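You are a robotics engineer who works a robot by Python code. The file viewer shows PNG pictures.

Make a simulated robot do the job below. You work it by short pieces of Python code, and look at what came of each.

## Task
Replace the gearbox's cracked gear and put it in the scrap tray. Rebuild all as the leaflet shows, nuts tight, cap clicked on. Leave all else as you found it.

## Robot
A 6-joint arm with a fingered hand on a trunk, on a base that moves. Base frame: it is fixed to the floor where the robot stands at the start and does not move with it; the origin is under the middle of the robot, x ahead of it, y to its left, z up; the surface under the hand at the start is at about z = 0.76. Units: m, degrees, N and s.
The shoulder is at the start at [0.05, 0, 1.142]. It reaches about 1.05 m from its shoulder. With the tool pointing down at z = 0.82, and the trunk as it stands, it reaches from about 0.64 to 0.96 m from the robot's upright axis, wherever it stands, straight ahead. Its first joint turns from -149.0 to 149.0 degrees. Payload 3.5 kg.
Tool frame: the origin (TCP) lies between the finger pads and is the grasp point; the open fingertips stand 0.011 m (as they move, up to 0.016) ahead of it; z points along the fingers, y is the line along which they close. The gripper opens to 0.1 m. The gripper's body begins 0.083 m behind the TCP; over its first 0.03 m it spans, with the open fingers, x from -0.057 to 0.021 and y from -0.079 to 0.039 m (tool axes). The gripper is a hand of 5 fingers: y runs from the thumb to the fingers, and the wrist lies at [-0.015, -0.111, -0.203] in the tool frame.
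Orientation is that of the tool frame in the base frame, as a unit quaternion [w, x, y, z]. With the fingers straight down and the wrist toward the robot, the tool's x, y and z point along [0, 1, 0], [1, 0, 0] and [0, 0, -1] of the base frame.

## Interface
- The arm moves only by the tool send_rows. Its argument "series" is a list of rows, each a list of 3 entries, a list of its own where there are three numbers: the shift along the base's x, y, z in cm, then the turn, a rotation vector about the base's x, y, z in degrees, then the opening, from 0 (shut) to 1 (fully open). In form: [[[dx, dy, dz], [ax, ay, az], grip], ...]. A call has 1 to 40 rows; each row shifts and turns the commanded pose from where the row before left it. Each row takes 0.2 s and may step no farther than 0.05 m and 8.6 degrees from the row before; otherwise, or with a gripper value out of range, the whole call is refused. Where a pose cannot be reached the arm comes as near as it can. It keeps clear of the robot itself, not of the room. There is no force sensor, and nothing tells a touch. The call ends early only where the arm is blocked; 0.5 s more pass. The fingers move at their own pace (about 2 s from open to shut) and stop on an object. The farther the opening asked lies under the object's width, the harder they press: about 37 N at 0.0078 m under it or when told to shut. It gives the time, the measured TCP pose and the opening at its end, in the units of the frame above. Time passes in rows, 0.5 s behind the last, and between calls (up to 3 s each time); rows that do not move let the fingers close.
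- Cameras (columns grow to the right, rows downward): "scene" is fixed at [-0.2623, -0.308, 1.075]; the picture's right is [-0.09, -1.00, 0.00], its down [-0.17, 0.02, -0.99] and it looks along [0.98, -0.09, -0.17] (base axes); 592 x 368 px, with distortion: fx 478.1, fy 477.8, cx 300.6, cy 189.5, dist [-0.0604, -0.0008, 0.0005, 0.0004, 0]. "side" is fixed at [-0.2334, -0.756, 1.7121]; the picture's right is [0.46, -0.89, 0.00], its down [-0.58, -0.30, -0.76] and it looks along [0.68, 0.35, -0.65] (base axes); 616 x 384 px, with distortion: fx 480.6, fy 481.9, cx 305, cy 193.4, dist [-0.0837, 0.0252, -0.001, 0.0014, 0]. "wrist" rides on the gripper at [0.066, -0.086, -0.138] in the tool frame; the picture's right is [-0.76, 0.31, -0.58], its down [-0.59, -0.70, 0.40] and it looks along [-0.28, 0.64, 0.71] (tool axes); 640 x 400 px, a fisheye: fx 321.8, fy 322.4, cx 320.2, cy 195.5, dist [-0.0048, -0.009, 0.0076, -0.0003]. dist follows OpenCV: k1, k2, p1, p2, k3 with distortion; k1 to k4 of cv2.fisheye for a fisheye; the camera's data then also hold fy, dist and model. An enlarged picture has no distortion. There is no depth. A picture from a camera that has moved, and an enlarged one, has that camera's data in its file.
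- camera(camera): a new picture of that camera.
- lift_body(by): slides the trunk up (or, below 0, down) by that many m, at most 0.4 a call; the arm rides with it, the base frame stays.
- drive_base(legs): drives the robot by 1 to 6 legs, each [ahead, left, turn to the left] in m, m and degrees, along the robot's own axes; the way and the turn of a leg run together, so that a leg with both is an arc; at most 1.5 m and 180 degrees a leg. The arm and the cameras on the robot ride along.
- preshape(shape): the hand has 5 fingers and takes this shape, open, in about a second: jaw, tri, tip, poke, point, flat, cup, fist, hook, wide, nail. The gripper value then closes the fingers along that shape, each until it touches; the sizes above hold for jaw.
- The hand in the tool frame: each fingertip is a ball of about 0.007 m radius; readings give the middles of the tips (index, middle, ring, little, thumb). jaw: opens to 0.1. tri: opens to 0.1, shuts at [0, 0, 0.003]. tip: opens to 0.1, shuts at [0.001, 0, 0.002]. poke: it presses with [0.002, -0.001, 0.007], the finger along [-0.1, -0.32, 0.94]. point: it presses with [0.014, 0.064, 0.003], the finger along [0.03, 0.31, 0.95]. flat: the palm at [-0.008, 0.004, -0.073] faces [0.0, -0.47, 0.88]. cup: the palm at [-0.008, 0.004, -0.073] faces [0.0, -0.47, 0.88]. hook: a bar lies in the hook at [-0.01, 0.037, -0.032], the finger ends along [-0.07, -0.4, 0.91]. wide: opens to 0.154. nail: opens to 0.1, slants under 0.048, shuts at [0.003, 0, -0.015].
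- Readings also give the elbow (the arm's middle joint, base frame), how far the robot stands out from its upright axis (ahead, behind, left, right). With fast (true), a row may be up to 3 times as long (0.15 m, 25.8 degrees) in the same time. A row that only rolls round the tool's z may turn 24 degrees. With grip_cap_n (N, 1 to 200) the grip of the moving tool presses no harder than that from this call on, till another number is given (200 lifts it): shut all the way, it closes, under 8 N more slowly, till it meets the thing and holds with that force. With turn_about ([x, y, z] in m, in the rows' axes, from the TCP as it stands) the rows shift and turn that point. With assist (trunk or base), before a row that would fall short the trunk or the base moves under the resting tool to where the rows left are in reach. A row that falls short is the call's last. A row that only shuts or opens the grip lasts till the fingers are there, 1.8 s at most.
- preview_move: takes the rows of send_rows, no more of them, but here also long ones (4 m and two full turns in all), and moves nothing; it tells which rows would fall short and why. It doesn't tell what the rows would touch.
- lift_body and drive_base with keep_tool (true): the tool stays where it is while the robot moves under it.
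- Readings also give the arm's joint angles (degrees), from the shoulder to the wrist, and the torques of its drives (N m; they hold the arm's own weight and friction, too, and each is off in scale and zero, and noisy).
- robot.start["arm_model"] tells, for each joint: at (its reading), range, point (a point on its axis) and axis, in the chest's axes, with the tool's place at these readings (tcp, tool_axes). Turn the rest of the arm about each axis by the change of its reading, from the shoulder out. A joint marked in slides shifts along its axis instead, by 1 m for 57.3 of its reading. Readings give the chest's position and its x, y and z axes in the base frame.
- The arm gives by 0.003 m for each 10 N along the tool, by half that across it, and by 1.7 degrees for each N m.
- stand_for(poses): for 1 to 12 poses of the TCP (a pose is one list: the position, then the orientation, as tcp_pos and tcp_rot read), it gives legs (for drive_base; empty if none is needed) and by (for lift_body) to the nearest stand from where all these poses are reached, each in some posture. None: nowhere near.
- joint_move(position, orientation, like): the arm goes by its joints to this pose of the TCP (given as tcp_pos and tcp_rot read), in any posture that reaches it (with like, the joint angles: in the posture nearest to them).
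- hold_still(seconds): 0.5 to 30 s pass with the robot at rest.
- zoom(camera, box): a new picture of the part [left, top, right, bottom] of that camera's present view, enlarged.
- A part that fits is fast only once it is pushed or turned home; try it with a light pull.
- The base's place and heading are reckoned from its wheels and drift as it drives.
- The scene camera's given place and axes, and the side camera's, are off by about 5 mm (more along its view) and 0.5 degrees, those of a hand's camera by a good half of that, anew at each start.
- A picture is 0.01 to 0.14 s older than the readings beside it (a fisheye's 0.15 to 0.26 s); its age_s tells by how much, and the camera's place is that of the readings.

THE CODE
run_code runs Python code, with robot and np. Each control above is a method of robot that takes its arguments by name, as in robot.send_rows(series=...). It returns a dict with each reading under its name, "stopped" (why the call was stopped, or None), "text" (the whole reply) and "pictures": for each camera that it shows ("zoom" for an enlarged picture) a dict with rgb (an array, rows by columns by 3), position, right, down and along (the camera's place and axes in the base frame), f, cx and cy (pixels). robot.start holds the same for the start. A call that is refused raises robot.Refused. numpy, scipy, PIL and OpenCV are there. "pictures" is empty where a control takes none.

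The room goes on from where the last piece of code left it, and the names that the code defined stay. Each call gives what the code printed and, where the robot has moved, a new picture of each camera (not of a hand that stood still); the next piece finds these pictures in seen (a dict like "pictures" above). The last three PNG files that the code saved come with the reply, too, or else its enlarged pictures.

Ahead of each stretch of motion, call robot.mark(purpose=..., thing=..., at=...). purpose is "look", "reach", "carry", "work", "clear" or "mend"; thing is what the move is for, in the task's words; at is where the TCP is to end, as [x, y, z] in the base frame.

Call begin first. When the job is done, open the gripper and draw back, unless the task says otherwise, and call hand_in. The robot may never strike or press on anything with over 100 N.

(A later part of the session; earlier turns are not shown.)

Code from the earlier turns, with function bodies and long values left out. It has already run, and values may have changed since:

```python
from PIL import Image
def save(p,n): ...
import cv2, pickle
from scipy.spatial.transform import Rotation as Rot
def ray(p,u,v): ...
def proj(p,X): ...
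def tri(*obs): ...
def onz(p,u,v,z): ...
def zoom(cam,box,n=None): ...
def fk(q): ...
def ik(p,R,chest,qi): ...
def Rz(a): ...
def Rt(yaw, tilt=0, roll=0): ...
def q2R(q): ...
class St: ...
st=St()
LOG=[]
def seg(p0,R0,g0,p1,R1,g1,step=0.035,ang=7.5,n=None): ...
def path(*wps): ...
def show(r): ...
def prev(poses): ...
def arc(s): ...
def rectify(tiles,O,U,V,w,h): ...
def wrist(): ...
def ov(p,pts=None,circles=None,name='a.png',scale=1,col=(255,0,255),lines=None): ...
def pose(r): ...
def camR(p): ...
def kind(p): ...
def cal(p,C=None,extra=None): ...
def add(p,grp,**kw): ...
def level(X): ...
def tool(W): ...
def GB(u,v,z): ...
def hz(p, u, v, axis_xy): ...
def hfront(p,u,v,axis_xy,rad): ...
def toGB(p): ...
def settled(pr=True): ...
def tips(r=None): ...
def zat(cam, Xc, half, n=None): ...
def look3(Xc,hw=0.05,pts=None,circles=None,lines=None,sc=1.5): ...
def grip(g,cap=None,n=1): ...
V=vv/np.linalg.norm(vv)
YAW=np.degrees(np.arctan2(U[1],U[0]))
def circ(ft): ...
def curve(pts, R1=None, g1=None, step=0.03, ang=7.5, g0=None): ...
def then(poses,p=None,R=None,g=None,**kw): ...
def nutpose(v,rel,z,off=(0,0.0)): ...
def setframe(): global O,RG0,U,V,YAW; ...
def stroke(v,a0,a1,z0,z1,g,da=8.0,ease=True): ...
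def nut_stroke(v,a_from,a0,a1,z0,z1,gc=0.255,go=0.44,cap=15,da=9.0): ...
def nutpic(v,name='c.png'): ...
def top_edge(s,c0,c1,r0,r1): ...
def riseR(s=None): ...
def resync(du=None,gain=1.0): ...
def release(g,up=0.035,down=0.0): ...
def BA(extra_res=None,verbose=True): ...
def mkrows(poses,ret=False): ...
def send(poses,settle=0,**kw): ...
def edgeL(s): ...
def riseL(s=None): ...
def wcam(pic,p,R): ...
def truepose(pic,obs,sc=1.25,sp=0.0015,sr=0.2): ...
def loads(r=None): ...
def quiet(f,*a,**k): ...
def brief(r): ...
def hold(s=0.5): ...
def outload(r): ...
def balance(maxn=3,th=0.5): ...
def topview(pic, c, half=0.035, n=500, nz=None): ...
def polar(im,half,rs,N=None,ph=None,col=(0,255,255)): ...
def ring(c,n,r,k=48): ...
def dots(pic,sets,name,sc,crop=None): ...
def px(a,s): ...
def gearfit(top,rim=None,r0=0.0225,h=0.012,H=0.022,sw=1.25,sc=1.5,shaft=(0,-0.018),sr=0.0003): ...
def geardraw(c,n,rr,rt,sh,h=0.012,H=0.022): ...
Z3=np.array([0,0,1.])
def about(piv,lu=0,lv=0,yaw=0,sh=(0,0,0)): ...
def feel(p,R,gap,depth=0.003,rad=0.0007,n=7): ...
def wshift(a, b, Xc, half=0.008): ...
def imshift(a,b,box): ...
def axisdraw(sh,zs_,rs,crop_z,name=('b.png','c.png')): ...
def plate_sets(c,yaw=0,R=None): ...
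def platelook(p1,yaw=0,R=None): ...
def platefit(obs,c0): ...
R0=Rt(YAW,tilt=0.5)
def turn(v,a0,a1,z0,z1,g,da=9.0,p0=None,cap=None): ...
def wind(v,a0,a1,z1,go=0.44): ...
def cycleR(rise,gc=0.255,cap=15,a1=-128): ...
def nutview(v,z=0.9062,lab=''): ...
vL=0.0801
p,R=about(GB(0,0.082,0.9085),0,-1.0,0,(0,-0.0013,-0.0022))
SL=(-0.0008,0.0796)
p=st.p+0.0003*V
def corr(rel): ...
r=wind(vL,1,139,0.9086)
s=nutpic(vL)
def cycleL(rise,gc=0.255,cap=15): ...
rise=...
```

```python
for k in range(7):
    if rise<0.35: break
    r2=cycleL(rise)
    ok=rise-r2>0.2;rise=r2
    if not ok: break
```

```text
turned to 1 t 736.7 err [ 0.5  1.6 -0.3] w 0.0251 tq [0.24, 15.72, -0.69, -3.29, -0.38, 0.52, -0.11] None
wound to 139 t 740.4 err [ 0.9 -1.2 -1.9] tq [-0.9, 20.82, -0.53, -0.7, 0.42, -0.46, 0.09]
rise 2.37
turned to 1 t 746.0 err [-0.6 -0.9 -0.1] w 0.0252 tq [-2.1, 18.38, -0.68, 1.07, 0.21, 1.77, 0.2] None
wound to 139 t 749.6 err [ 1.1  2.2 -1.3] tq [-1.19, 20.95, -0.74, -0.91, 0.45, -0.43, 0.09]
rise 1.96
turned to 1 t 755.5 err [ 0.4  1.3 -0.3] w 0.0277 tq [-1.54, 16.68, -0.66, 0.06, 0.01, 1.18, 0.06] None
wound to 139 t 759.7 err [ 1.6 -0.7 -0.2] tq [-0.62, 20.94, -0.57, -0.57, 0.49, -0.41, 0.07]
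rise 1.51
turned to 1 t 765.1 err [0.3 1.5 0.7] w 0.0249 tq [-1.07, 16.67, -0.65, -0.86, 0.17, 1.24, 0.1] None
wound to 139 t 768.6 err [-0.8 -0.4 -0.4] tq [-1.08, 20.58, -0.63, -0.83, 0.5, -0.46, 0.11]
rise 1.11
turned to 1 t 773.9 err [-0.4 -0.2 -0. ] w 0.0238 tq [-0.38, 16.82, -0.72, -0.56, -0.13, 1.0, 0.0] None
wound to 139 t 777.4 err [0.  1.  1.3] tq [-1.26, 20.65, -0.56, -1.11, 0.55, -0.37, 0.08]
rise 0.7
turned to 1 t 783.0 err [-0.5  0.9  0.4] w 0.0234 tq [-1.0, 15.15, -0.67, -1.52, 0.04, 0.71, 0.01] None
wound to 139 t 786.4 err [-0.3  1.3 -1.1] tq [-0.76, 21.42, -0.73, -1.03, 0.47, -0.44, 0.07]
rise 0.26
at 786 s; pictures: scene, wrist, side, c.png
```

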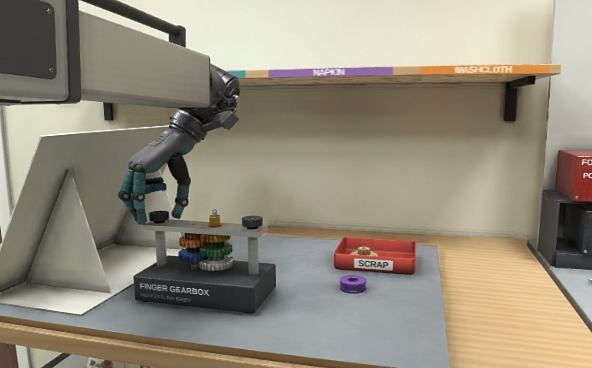

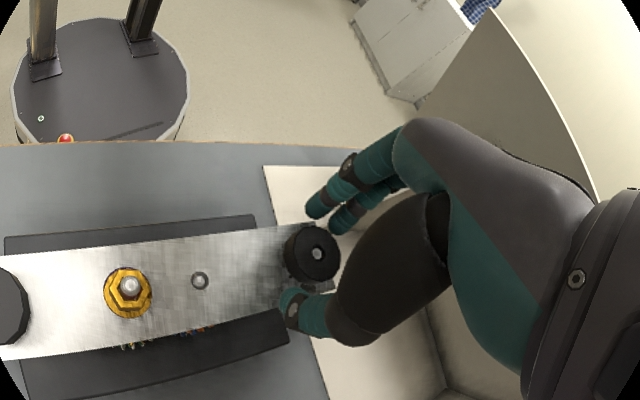

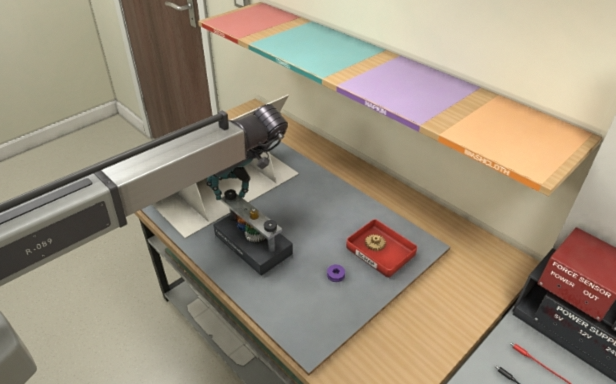

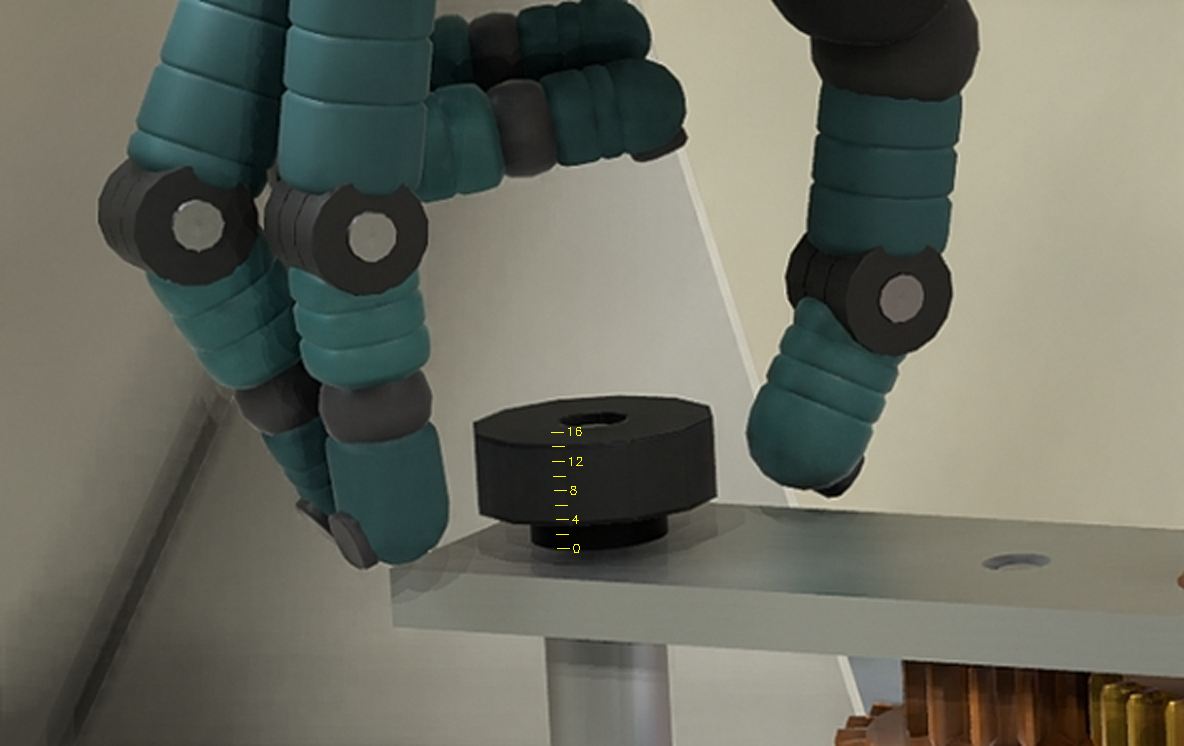

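```python
c=corr(139);z0=0.9042
quiet(send,[(GB(c[0],vL+c[1],z0),st.R,0.21)],grip_cap_n=20);brief(st.r)
a=139;ims=[]
for a1 in [41,21,1]:
    turn(vL,a,a1,z0,z0-0.0002,0.21,da=8);a=a1;ims.append(nutview(vL,lab=str(a1)));brief(st.r)
Image.fromarray(np.hstack(ims)).save('a.png')
```

```text
t 787.7 w 0.0229 y [ 17.5  18.6 -19.4 -17.5 -22.6] x [10.9 -8.6  0.3] z [  4.    2.1 -47.5   2. ] c [ 0.1 -1.1] R 21.5   push on hand: out -0.3 N, left -2.0 N, J2 21.4
turned to 41 t 791.2 err [-0.6 -0.6  0.3] w 0.0244 tq [0.37, 19.08, -0.71, 1.45, 0.44, 1.59, -0.04] None
t 791.8 w 0.0242 y [ 15.4  17.2 -19.  -17.6 -22. ] x [10.2 -8.4  0.9] z [  4.1   1.6 -54.6   3.4] c [-0.8 -1.7] R 20.4   push on hand: out -2.4 N, left 1.1 N, J2 19.5
turned to 21 t 793.2 err [-0.4 -0.2  0.2] w 0.0228 tq [0.75, 18.39, -0.74, 0.54, -0.17, 1.49, 0.0] None
t 793.8 w 0.0233 y [ 15.5  18.  -19.  -17.6 -23.2] x [ 9.2 -8.9  0.5] z [  4.1   2.8 -54.6   2.5] c [-2.5 -2.2] R 21.2   push on hand: out -1.5 N, left 2.4 N, J2 18.2
turned to 1 t 795.1 err [ 1.2  2.6 -1.2] w 0.0232 tq [0.93, 17.34, -0.7, -2.27, -0.65, 0.68, 0.02] None
t 795.6 w 0.0232 y [ 16.   18.  -19.  -17.6 -21.8] x [10.3 -8.9 -0.8] z [  4.1   2.8 -54.6   2.8] c [-1.2 -1.2] R 20.6   push on hand: out 1.0 N, left 2.7 N, J2 16.9
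at 796 s; pictures: scene, wrist, side, a.png
```

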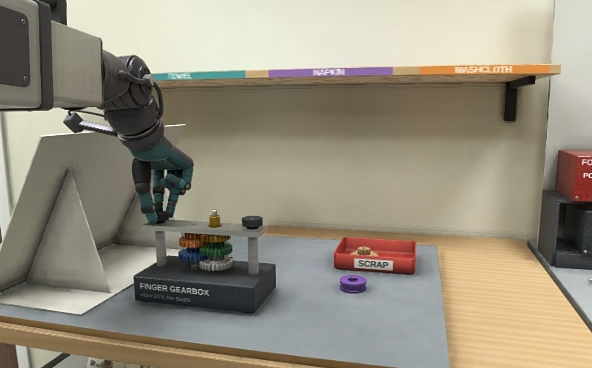

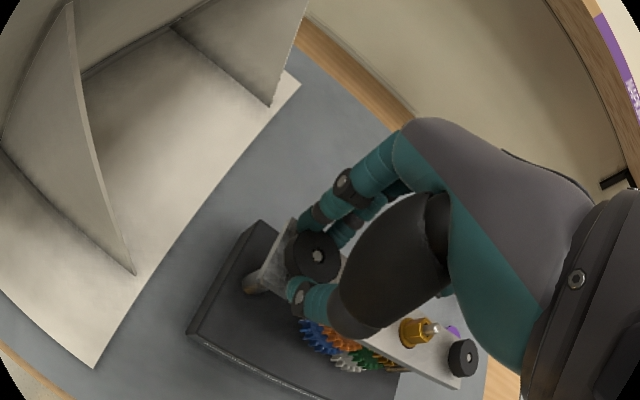

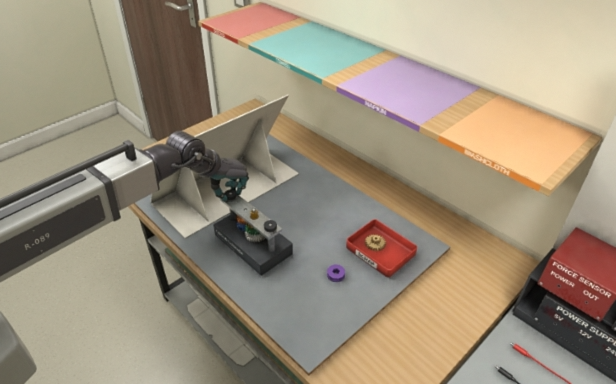

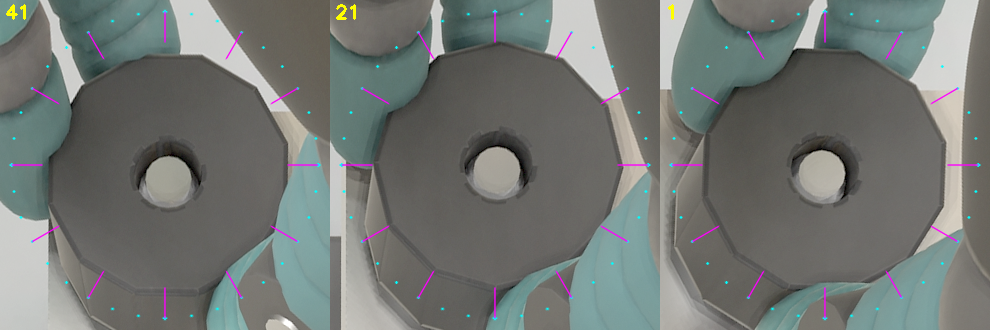

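```python
wind(vL,1,91,0.9040)
ims=[nutview(vL,lab='open 91')]
quiet(send,[(st.p,st.R,0.19)],grip_cap_n=24);brief(st.r)
a=91;z0=0.9040
for a1 in [66,46,26]:
    turn(vL,a,a1,z0,z0,0.19,da=7);a=a1;ims.append(nutview(vL,lab=str(a1)));brief(st.r)
Image.fromarray(np.hstack(ims)).save('a.png')
```

```text
wound to 91 t 798.7 err [-1.   1.3 -0.6] tq [-1.07, 19.77, -0.67, -1.0, 0.72, -0.01, 0.07]
t 800.7 w 0.0221 y [ 16.9  16.7 -19.5 -17.5 -20.9] x [ 9.6 -9.8  0. ] z [  4.1   2.5 -47.7   1.5] c [ 0.1 -0.8] R 20.1   push on hand: out -1.1 N, left -0.8 N, J2 19.5
turned to 66 t 802.4 err [-1.2  2.2  0.1] w 0.0205 tq [-0.09, 19.49, -0.71, 2.24, 0.82, 1.39, 0.06] None
t 802.9 w 0.0232 y [ 16.5  18.8 -18.9 -17.1 -20.9] x [ 8.5 -9.  -1.3] z [  4.2   3.5 -55.    1.4] c [-2.6 -0.6] R 20.4   push on hand: out -2.9 N, left 0.9 N, J2 19.9
turned to 46 t 804.4 err [-1.3  0.8  0.1] w 0.0222 tq [0.4, 19.02, -0.71, 1.6, 0.64, 1.75, 0.23] None
t 805.0 w 0.0219 y [ 16.3  16.2 -18.9 -17.1 -21.9] x [ 9.8 -9.2 -1.4] z [  4.4   3.2 -55.    3.4] c [ 0.4 -1.7] R 20.3   push on hand: out -3.5 N, left 1.3 N, J2 19.5
turned to 26 t 806.5 err [-0.7  2.7 -0. ] w 0.0223 tq [0.24, 18.91, -0.64, 0.91, 0.12, 1.69, 0.26] None
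t 807.0 w 0.022 y [ 15.4  16.2 -18.9 -17.1 -21.4] x [ 9.8 -9.2  2.6] z [  3.4   3.2 -55.    3.3] c [-0.4 -1.7] R 19.9   push on hand: out -1.9 N, left 1.0 N, J2 18.5
at 807 s; pictures: scene, wrist, side, a.png
```

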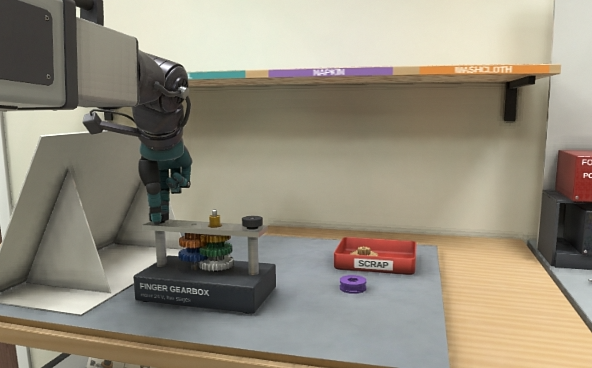

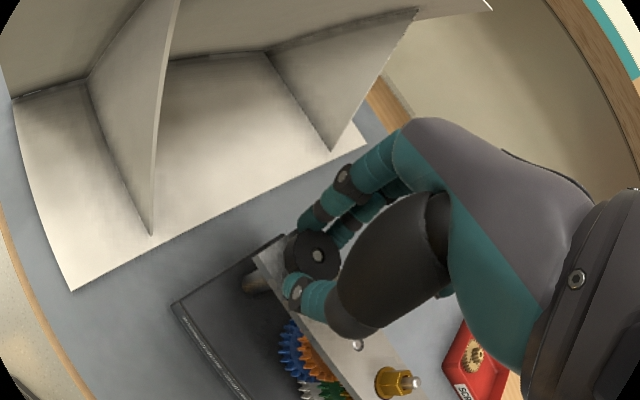

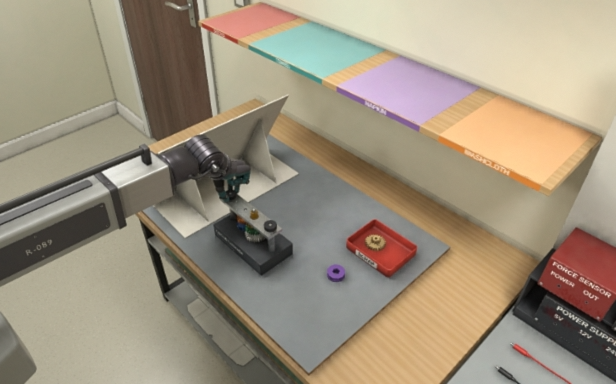

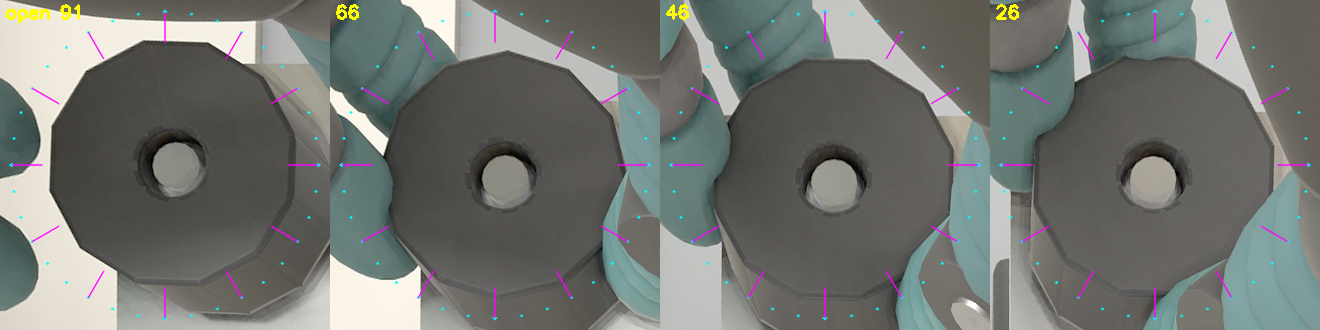

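```python
ims=ims[-1:]
turn(vL,26,3,z0,z0,0.17,da=6,cap=28);ims.append(nutview(vL,lab='3'));brief(st.r)
robot.mark(purpose='clear',thing='nut',at=list(np.r_[st.p[:2],0.935]))
quiet(send,[(st.p,st.R,0.46)],grip_cap_n=15)
r=send(path(dict(p=np.r_[st.p[:2],0.938],step=0.012)))
ims.append(nutview(vL,lab='free'))
Image.fromarray(np.hstack(ims)).save('a.png')
s=nutpic(vL);print('riseL',riseL(s),'riseR',riseR())
pu=GB(0.0859,-0.224,0.788)
zd=zat('side',pu,0.125);zs=zat('scene',pu,0.078);zh=zat('side',GB(0,-0.018,0.906),0.125);zhw=zat('wrist',GB(0,-0.018,0.906),0.03)
Image.fromarray(np.hstack([polar(topview(zd,pu,0.028,420),0.028,[0.026],6,0),polar(topview(zh,GB(0,-0.018,0.9062),0.014,420),0.014,[0.013],6,0),polar(topview(zhw,GB(0,-0.018,0.9062),0.014,420),0.014,[0.013],6,0)])).save('b.png')
```

```text
turned to 3 t 808.5 err [-0.1  6.   0.1] w 0.0211 tq [6.29, 17.73, -0.63, -0.54, -2.07, 1.22, 0.01] None
t 809.0 w 0.0217 y [ 13.4  19.2 -18.9 -17.1 -20.7] x [ 9.4 -7.8  0.2] z [  2.9   3.3 -55.    2.5] c [-5. -1.] R 20.4   push on hand: out -0.9 N, left 11.1 N, J2 17.4
t 812.3 tcp [ 0.5277 -0.1533  0.9381] err mm [1.4 0.6 0.1] rot err [ 0.05 -0.25  0.02] w 0.0464 stopped None
   q [13.8, 89.9, 0.0, 4.7, -1.9, -52.9, 3.1] tq [-0.9, 16.77, -0.57, -0.13, -0.03, 0.97, 0.07]
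riseL -0.08364998438918816 riseR -0.041271405412922374
at 813 s; pictures: scene, wrist, side, a.png, c.png, b.png
```

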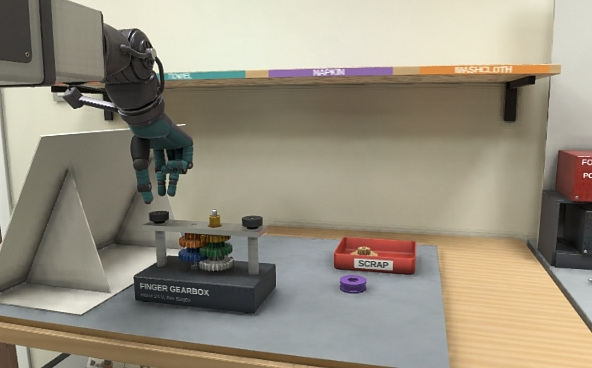

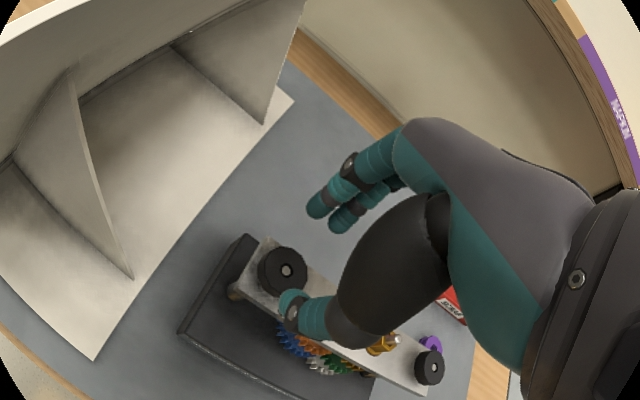

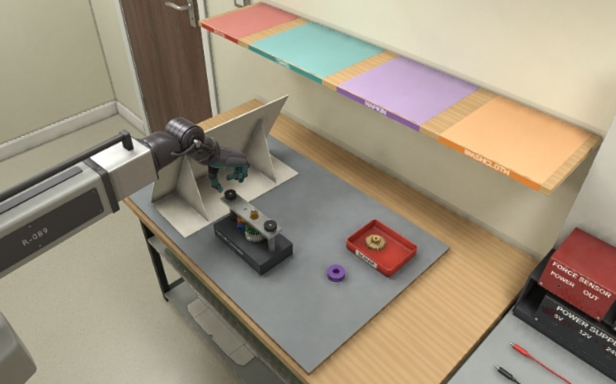

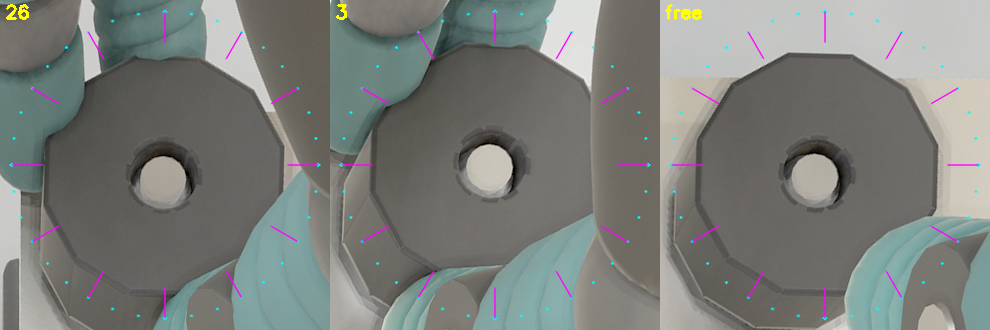

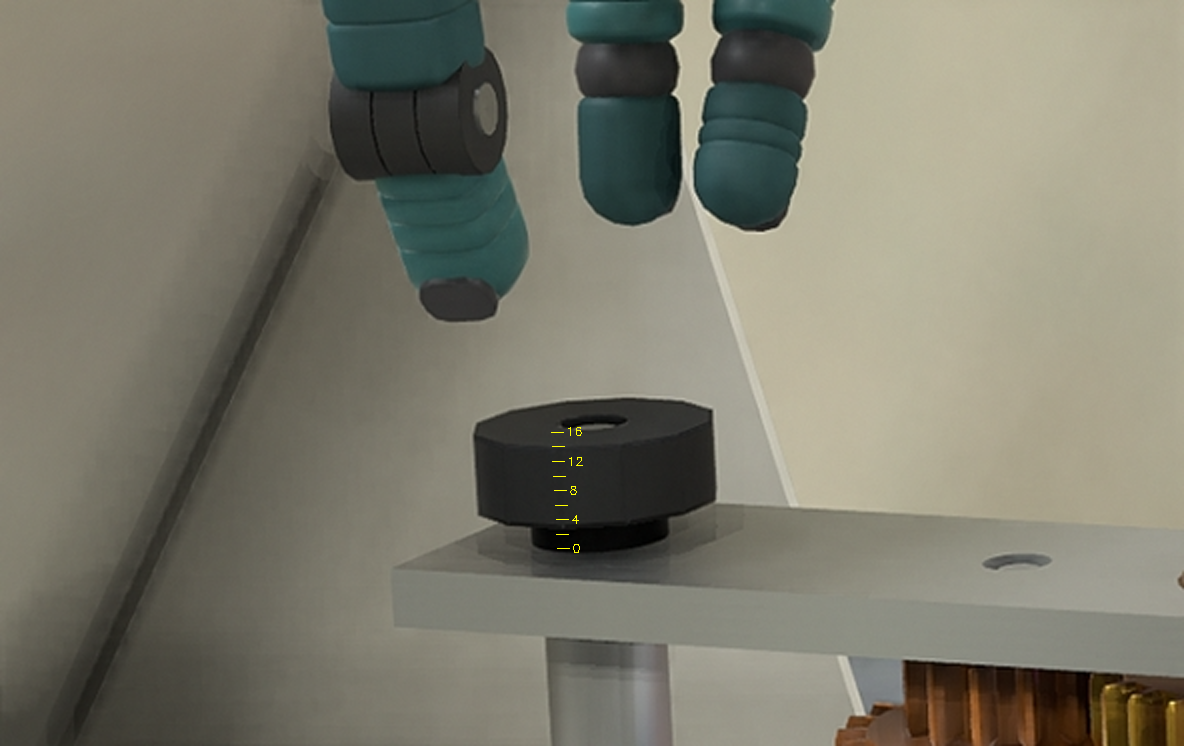

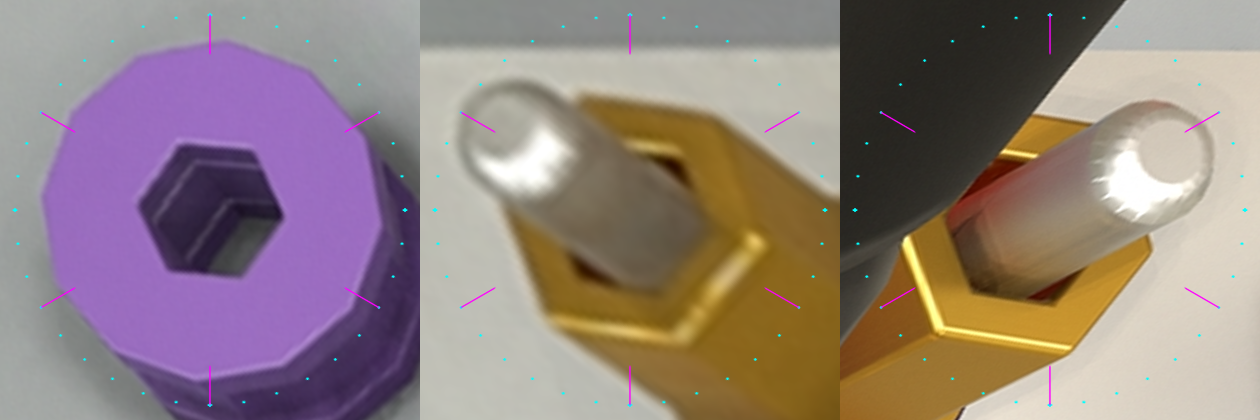

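```python
import inspect
print(toGB(st.p), st.g)
print(st.r['text'])
```

```text
[0.0016 0.0797 0.938 ] 0.46
t: 812.8
tcp_pos: [0.5276, -0.1532, 0.9381]
tcp_rot: [0.001, 0.801, 0.599, 0.002]
width: 0.0464
shape: tri
fingertips: [[0.0075, 0.0297, 0.0038], [-0.0085, 0.0306, 0.004], [-0.0242, -0.0157, -0.0408], [-0.0327, -0.0155, -0.0494], [-0.0004, -0.0309, 0.0019]]
joint angles: [13.8, 89.9, 0.0, 4.7, -1.9, -52.9, 3.1]
joint torques: [-0.56, 16.9, -0.66, 0.14, -0.02, 0.98, 0.06]
elbow: [0.3209, -0.1125, 1.1404]
trunk travel left (down, up): [-0.637, 0.073]
robot x, y, heading: [-0.1792, -0.0004, -0.2]
stands out: [0.765, 0.324, 0.31, 0.31]
chest position: [-0.1777, -0.0001, 1.1417]
chest axes: [[1.0, -0.0038, 0.0006], [0.0038, 1.0, -0.0003], [-0.0006, 0.0003, 1.0]]
at 813 s; pictures: none, as the robot has not moved
```

```python
sc=robot.camera(camera='scene')['pictures']['scene'];sd=robot.camera(camera='side')['pictures']['side']
Image.fromarray(cv2.resize(sc['rgb'],None,fx=2,fy=2,interpolation=cv2.INTER_CUBIC)).save('a.png')
Image.fromarray(cv2.resize(sd['rgb'],None,fx=2,fy=2,interpolation=cv2.INTER_CUBIC)).save('b.png')
W=wrist();Image.fromarray(cv2.resize(W['rgb'],None,fx=2,fy=2,interpolation=cv2.INTER_CUBIC)).save('c.png')
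print(len(LOG))
for i,(p,R,g,r) in enumerate(LOG[:40]):
    print(i,r['t'],toGB(p).round(4),round(g,2),r['width'],r['shape'],Rot.from_matrix(R@R0.T).as_rotvec(degrees=True).round(1))
```

```text
286
0 5.2 [-0.0571 -0.0612  1.1   ] 1.0 0.1 jaw [ 0.2  0.5 -8.1]
1 8.4 [-0.2004  0.4053  1.1   ] 1.0 0.1 jaw [  0.3   0.4 -35.6]
2 10.8 [-0.1259  0.2721  1.1   ] 0.7 0.074 tri [  0.3   0.4 -32.6]
3 14.3 [-0.0039 -0.0136  0.975 ] 0.4 0.0417 tri [ 0.2  0.5 -0.6]
4 15.7 [-0.0022 -0.0182  0.919 ] 0.4 0.0417 tri [0.2 0.5 0.1]
5 17.4 [-0.0022 -0.0182  0.919 ] 0.05 0.0132 tri [0.2 0.5 0.1]
6 18.7 [-0.0022 -0.0182  0.931 ] 0.05 0.008 tri [0.2 0.5 0.1]
7 22.7 [-0.0021 -0.0183  0.9025] 0.62 0.0632 tri [0.2 0.5 0.1]
8 24.4 [-0.0021 -0.0183  0.9025] 0.3 0.0379 tri [0.2 0.5 0.1]
9 26.9 [-0.0021 -0.0183  0.945 ] 0.3 0.031 tri [0.2 0.5 0.1]
10 30.9 [ 0.0892 -0.2292  0.8   ] 0.3 0.0289 tri [0.2 0.5 0.1]
11 32.2 [ 0.0892 -0.2292  0.787 ] 0.3 0.0297 tri [0.2 0.5 0.1]
12 34.5 [ 0.0892 -0.2292  0.822 ] 0.56 0.0572 tri [0.2 0.5 0.1]
13 38.9 [-0.0011 -0.0803  0.925 ] 0.48 0.0495 tri [   0.6    0.2 -109.9]
14 39.8 [ 0.0005 -0.0825  0.9038] 0.48 0.0495 tri [   0.6    0.2 -109.9]
15 41.5 [ 0.0005 -0.0825  0.9038] 0.26 0.0269 tri [   0.6    0.2 -109.9]
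16 48.2 [ 0.0002 -0.0802  0.9053] 0.26 0.0264 tri [ -0.4   0.5 120.1]
17 54.5 [ 0.0005 -0.0825  0.9042] 0.26 0.0258 tri [   0.6    0.1 -127.9]
18 61.0 [ 0.0002 -0.0802  0.9066] 0.26 0.0278 tri [ -0.4   0.5 120.1]
19 67.3 [ 0.0005 -0.0825  0.9047] 0.26 0.0271 tri [   0.6    0.1 -127.9]
20 73.8 [ 0.0002 -0.0802  0.9075] 0.26 0.025 tri [ -0.4   0.5 120.1]
21 80.1 [ 0.0005 -0.0825  0.9032] 0.26 0.0263 tri [   0.6    0.1 -127.9]
22 86.7 [ 0.0002 -0.0802  0.9058] 0.26 0.0277 tri [ -0.4   0.5 120.1]
23 92.4 [ 0.0005 -0.0825  0.9039] 0.26 0.0272 tri [   0.6    0.1 -127.9]
24 98.9 [ 0.0002 -0.0802  0.9065] 0.26 0.0245 tri [ -0.4   0.5 120.1]
25 106.0 [ 0.0005 -0.0825  0.9046] 0.26 0.0265 tri [   0.6    0.1 -127.9]
26 112.5 [ 0.0002 -0.0802  0.9072] 0.26 0.0253 tri [ -0.4   0.5 120.1]
27 118.8 [ 0.0005 -0.0825  0.908 ] 0.26 0.0275 tri [   0.6    0.1 -127.9]
28 125.3 [ 0.0002 -0.0802  0.9104] 0.26 0.027 tri [ -0.4   0.5 120.1]
29 127.4 [ 0.0002 -0.0802  0.9264] 0.26 0.0259 tri [ -0.4   0.5 120.1]
30 131.5 [ 0.0913 -0.2855  0.802 ] 0.26 0.0259 tri [0.2 0.5 0.1]
31 132.8 [ 0.0913 -0.2855  0.7877] 0.26 0.0266 tri [0.2 0.5 0.1]
32 135.2 [ 0.0913 -0.2855  0.8217] 0.44 0.0441 tri [0.2 0.5 0.1]
33 139.6 [0.0008 0.0773 0.925 ] 0.44 0.0441 tri [0.1 0.5 6.1]
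34 143.3 [-0.      0.0805  0.9035] 0.26 0.0269 tri [0.2 0.5 1. ]
35 147.4 [-0.      0.0803  0.9042] 0.26 0.0268 tri [ -0.5   0.4 139. ]
36 151.9 [0.0003 0.0802 0.9042] 0.26 0.0314 tri [0.2 0.5 1. ]
37 156.0 [0.0003 0.0796 0.905 ] 0.26 0.0279 tri [ -0.5   0.4 139. ]
38 160.7 [0.0003 0.0802 0.9047] 0.26 0.0299 tri [0.2 0.5 1. ]
39 164.9 [0.0003 0.0796 0.9055] 0.26 0.0279 tri [ -0.5   0.4 139. ]
at 813 s; pictures: a.png, b.png, c.png
```

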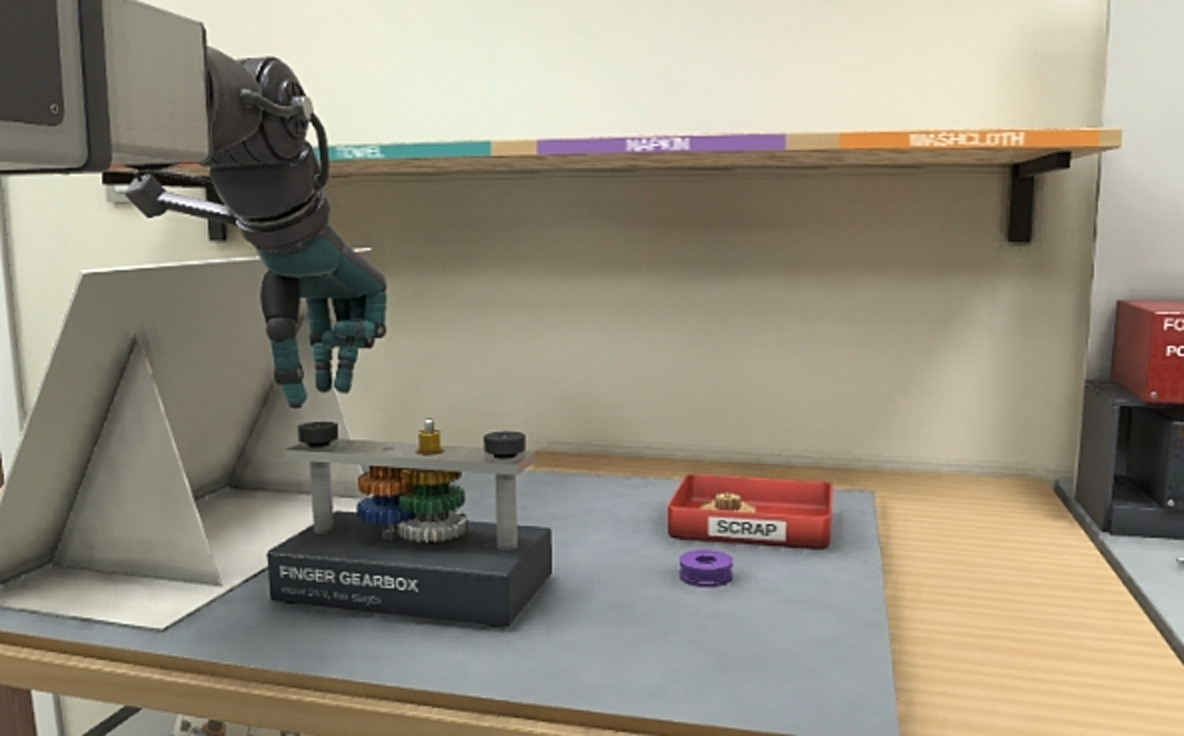

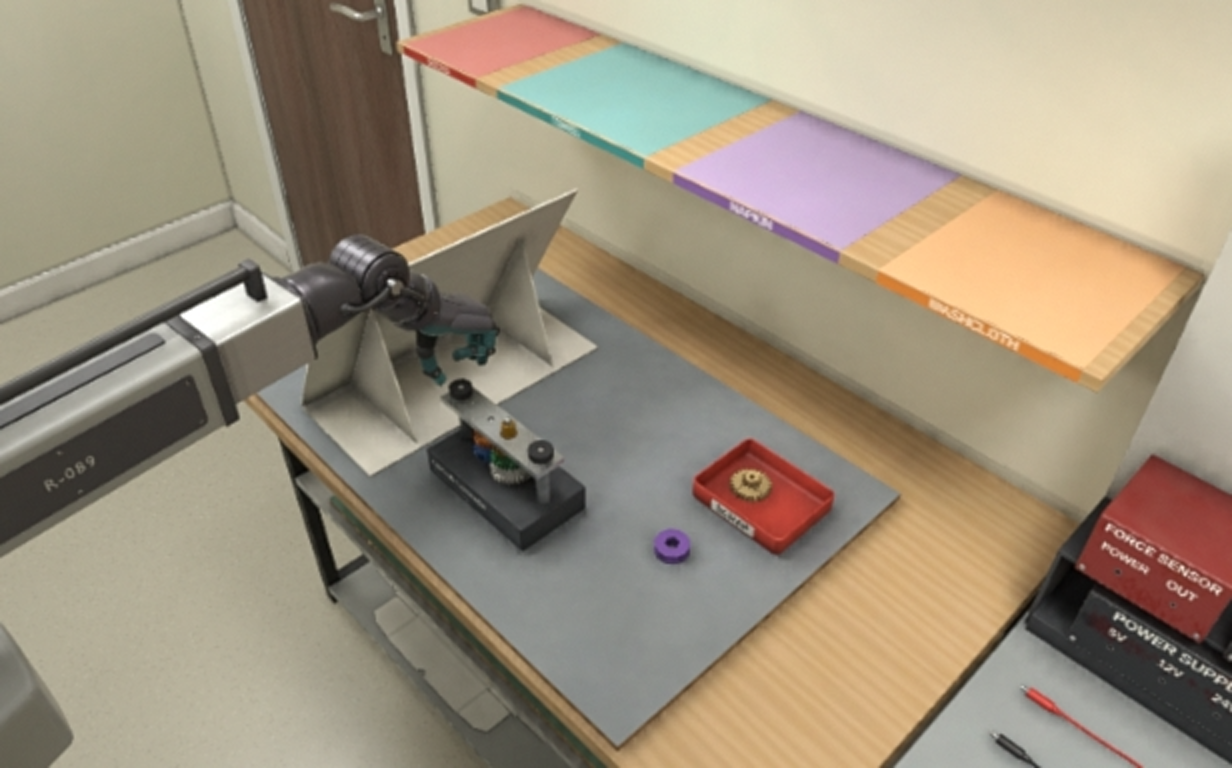

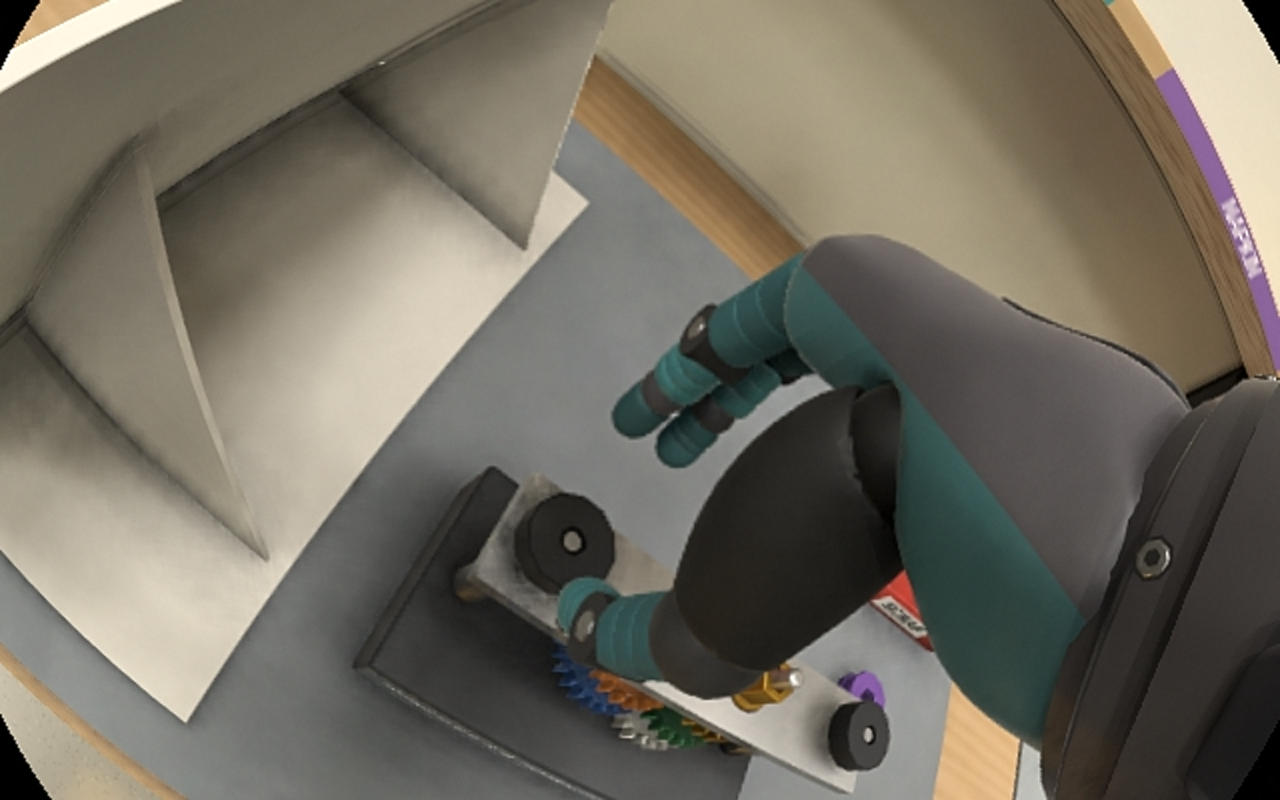

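```python
PC=GB(0.0859,-0.224,0.788)
zs=zat('scene',PC-[0,0,0.007],0.078);zd=zat('side',PC-[0,0,0.007],0.125)
sets=[(ring(PC,Z3,0.023,48),(0,255,255)),(ring(PC-[0,0,0.015],Z3,0.023,48),(0,255,255)),(ring(PC,Z3,0.0097,24),(255,255,0))]
dots(zs,sets,'a.png',3,(PC-[0,0,0.007],450,350));dots(zd,sets,'b.png',4,(PC-[0,0,0.007],450,350))
for i in range(7,13):
    print(LOG[i][3]['width'],np.array(LOG[i][3]['fingertips'])[[0,1,4]].round(4).tolist(),LOG[i][3]['joint torques'] if 'joint torques' in LOG[i][3] else LOG[i][3].keys())
```

```text
0.0632 [[0.0093, 0.0383, 0.0041], [-0.0092, 0.0384, 0.0039], [-0.0013, -0.039, 0.0029]] [-0.54, 17.22, -0.61, -1.39, 0.1, 1.02, 0.04]
0.0379 [[0.0094, 0.0257, 0.0048], [-0.0088, 0.0236, 0.0047], [0.0007, -0.0275, 0.003]] [-1.42, 16.57, -0.77, -4.74, 0.24, 0.29, 0.09]
0.031 [[0.0085, 0.023, 0.0027], [-0.0093, 0.0181, 0.0039], [-0.0013, -0.0262, 0.0032]] [-0.7, 17.0, -0.68, 0.28, 0.14, 1.05, 0.04]
0.0289 [[0.0089, 0.0224, 0.0048], [-0.008, 0.0181, 0.0057], [-0.0013, -0.0262, 0.0032]] [-0.8, 20.73, -0.61, -4.64, 0.31, 0.86, 0.08]
0.0297 [[0.0089, 0.0224, 0.0048], [-0.0081, 0.0159, 0.005], [0.0005, -0.0268, 0.003]] [-0.46, 20.39, -0.69, -5.75, 0.31, 0.91, 0.02]
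0.0572 [[0.0089, 0.035, 0.0033], [-0.0084, 0.0367, 0.0036], [0.0001, -0.0364, 0.003]] [-0.82, 20.0, -0.66, -4.08, 0.33, 0.89, 0.03]
at 813 s; pictures: a.png, b.png
```

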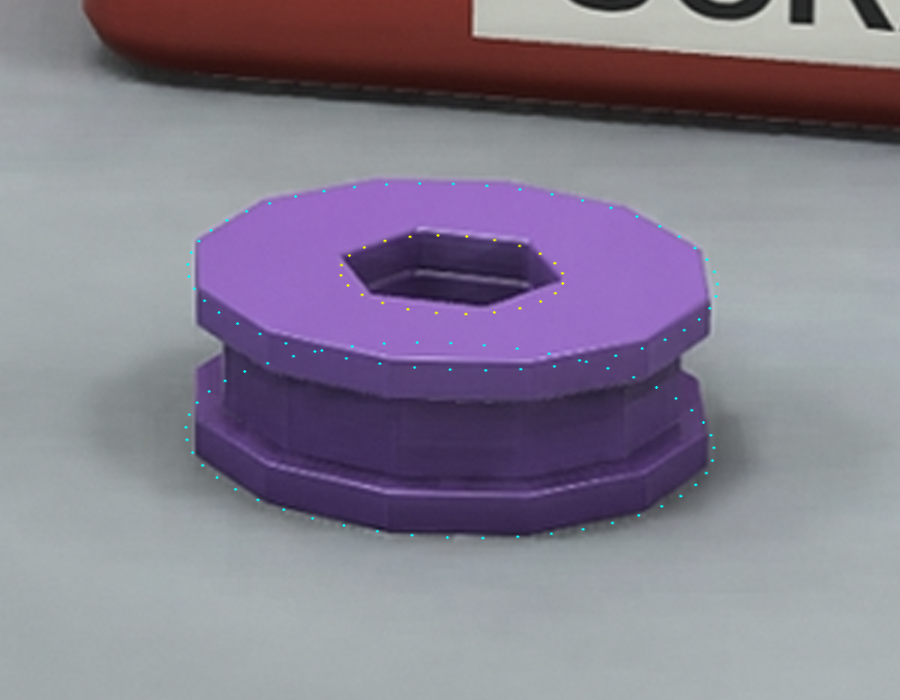

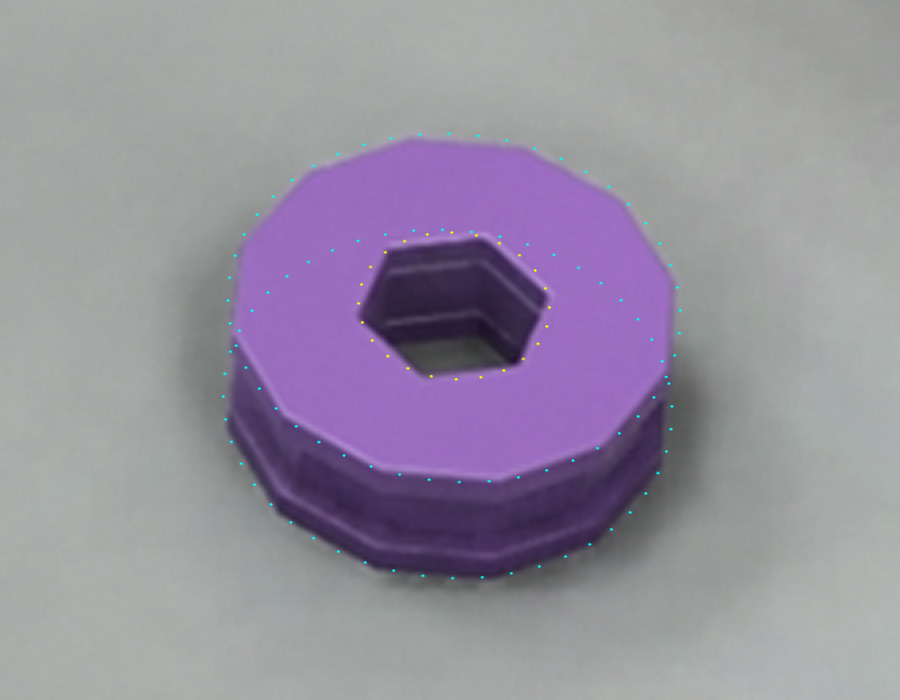

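```python
RP=Rt(YAW+10.5,tilt=0.8)
pg=GB(0.0859,-0.224,0.7852)+0.0015*RP[:,1]*np.array([1,1,0])
robot.mark(purpose='reach',thing='pulley',at=list(map(float,pg)))
P=curve([GB(0.01,0.05,0.955),GB(0.06,-0.12,0.955),pg+[0,0,0.13],pg+[0,0,0.03]],R1=RP,g1=0.62,step=0.04)
P=then(P,p=pg+[0,0,0.008],step=0.012);P=then(P,p=pg,step=0.005)
print(len(P),[toGB(x[0]).round(3).tolist() for x in P])
send(P,settle=1)
hold();settled();brief(st.r)
look3(PC-[0,0,0.007],0.05)
T=tips();print(np.array([toGB(t) for t in T]))
sets=[(ring(PC,Z3,0.023,48),(0,255,255)),(ring(PC,Z3,0.0097,24),(255,255,0)),(T[[0,1,4]],(255,0,0))]
dots(st.zw,sets,'a.png',1.25);dots(st.zs,sets,'b.png',2.5,(PC-[0,0,0.0],450,350));dots(st.zd,sets,'c.png',3.5,(PC-[0,0,0.0],450,350))
```

```text
17 [[0.006, 0.063, 0.947], [0.013, 0.04, 0.952], [0.022, 0.01, 0.954], [0.031, -0.023, 0.955], [0.042, -0.059, 0.955], [0.053, -0.096, 0.952], [0.063, -0.134, 0.946], [0.073, -0.17, 0.936], [0.081, -0.201, 0.918], [0.086, -0.22, 0.89], [0.087, -0.224, 0.86], [0.087, -0.224, 0.835], [0.087, -0.224, 0.815], [0.087, -0.224, 0.804], [0.087, -0.224, 0.793], [0.087, -0.224, 0.789], [0.087, -0.224, 0.785]]
t 816.5 tcp [ 0.5081 -0.4695  0.785 ] err mm [ 1.9 -0.9 -0.2] rot err [ 0.13 -0.11 -0.14] w 0.0619 stopped None
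   q [41.6, 77.5, 0.0, 13.5, 26.8, -47.6, -45.7] tq [-0.82, 20.45, -0.58, -5.94, 0.48, 0.76, 0.05]
settled GB [ 0.0883 -0.224   0.7861] err(u,v,z) mm [ 0.9 -0.3  0.9] rot err [-0.01  0.05 -0.02]
t 817.0 w 0.0619 y [ 38.1  37.8 -15.7 -15.5 -38.8] x [ 8.8 -7.6  0.3] z [  4.6   4.3 -40.8   3.3] c [1.3 0. ] R 38.8   push on hand: out 0.2 N, left -0.1 N, J2 20.9
[[ 0.1242 -0.2084  0.782 ]
 [ 0.1269 -0.2246  0.7823]
 [ 0.0767 -0.2508  0.8267]
 [ 0.0784 -0.2591  0.8353]
 [ 0.0501 -0.2308  0.7822]]
at 817 s; pictures: scene, wrist, side, a.png, b.png, c.png
```

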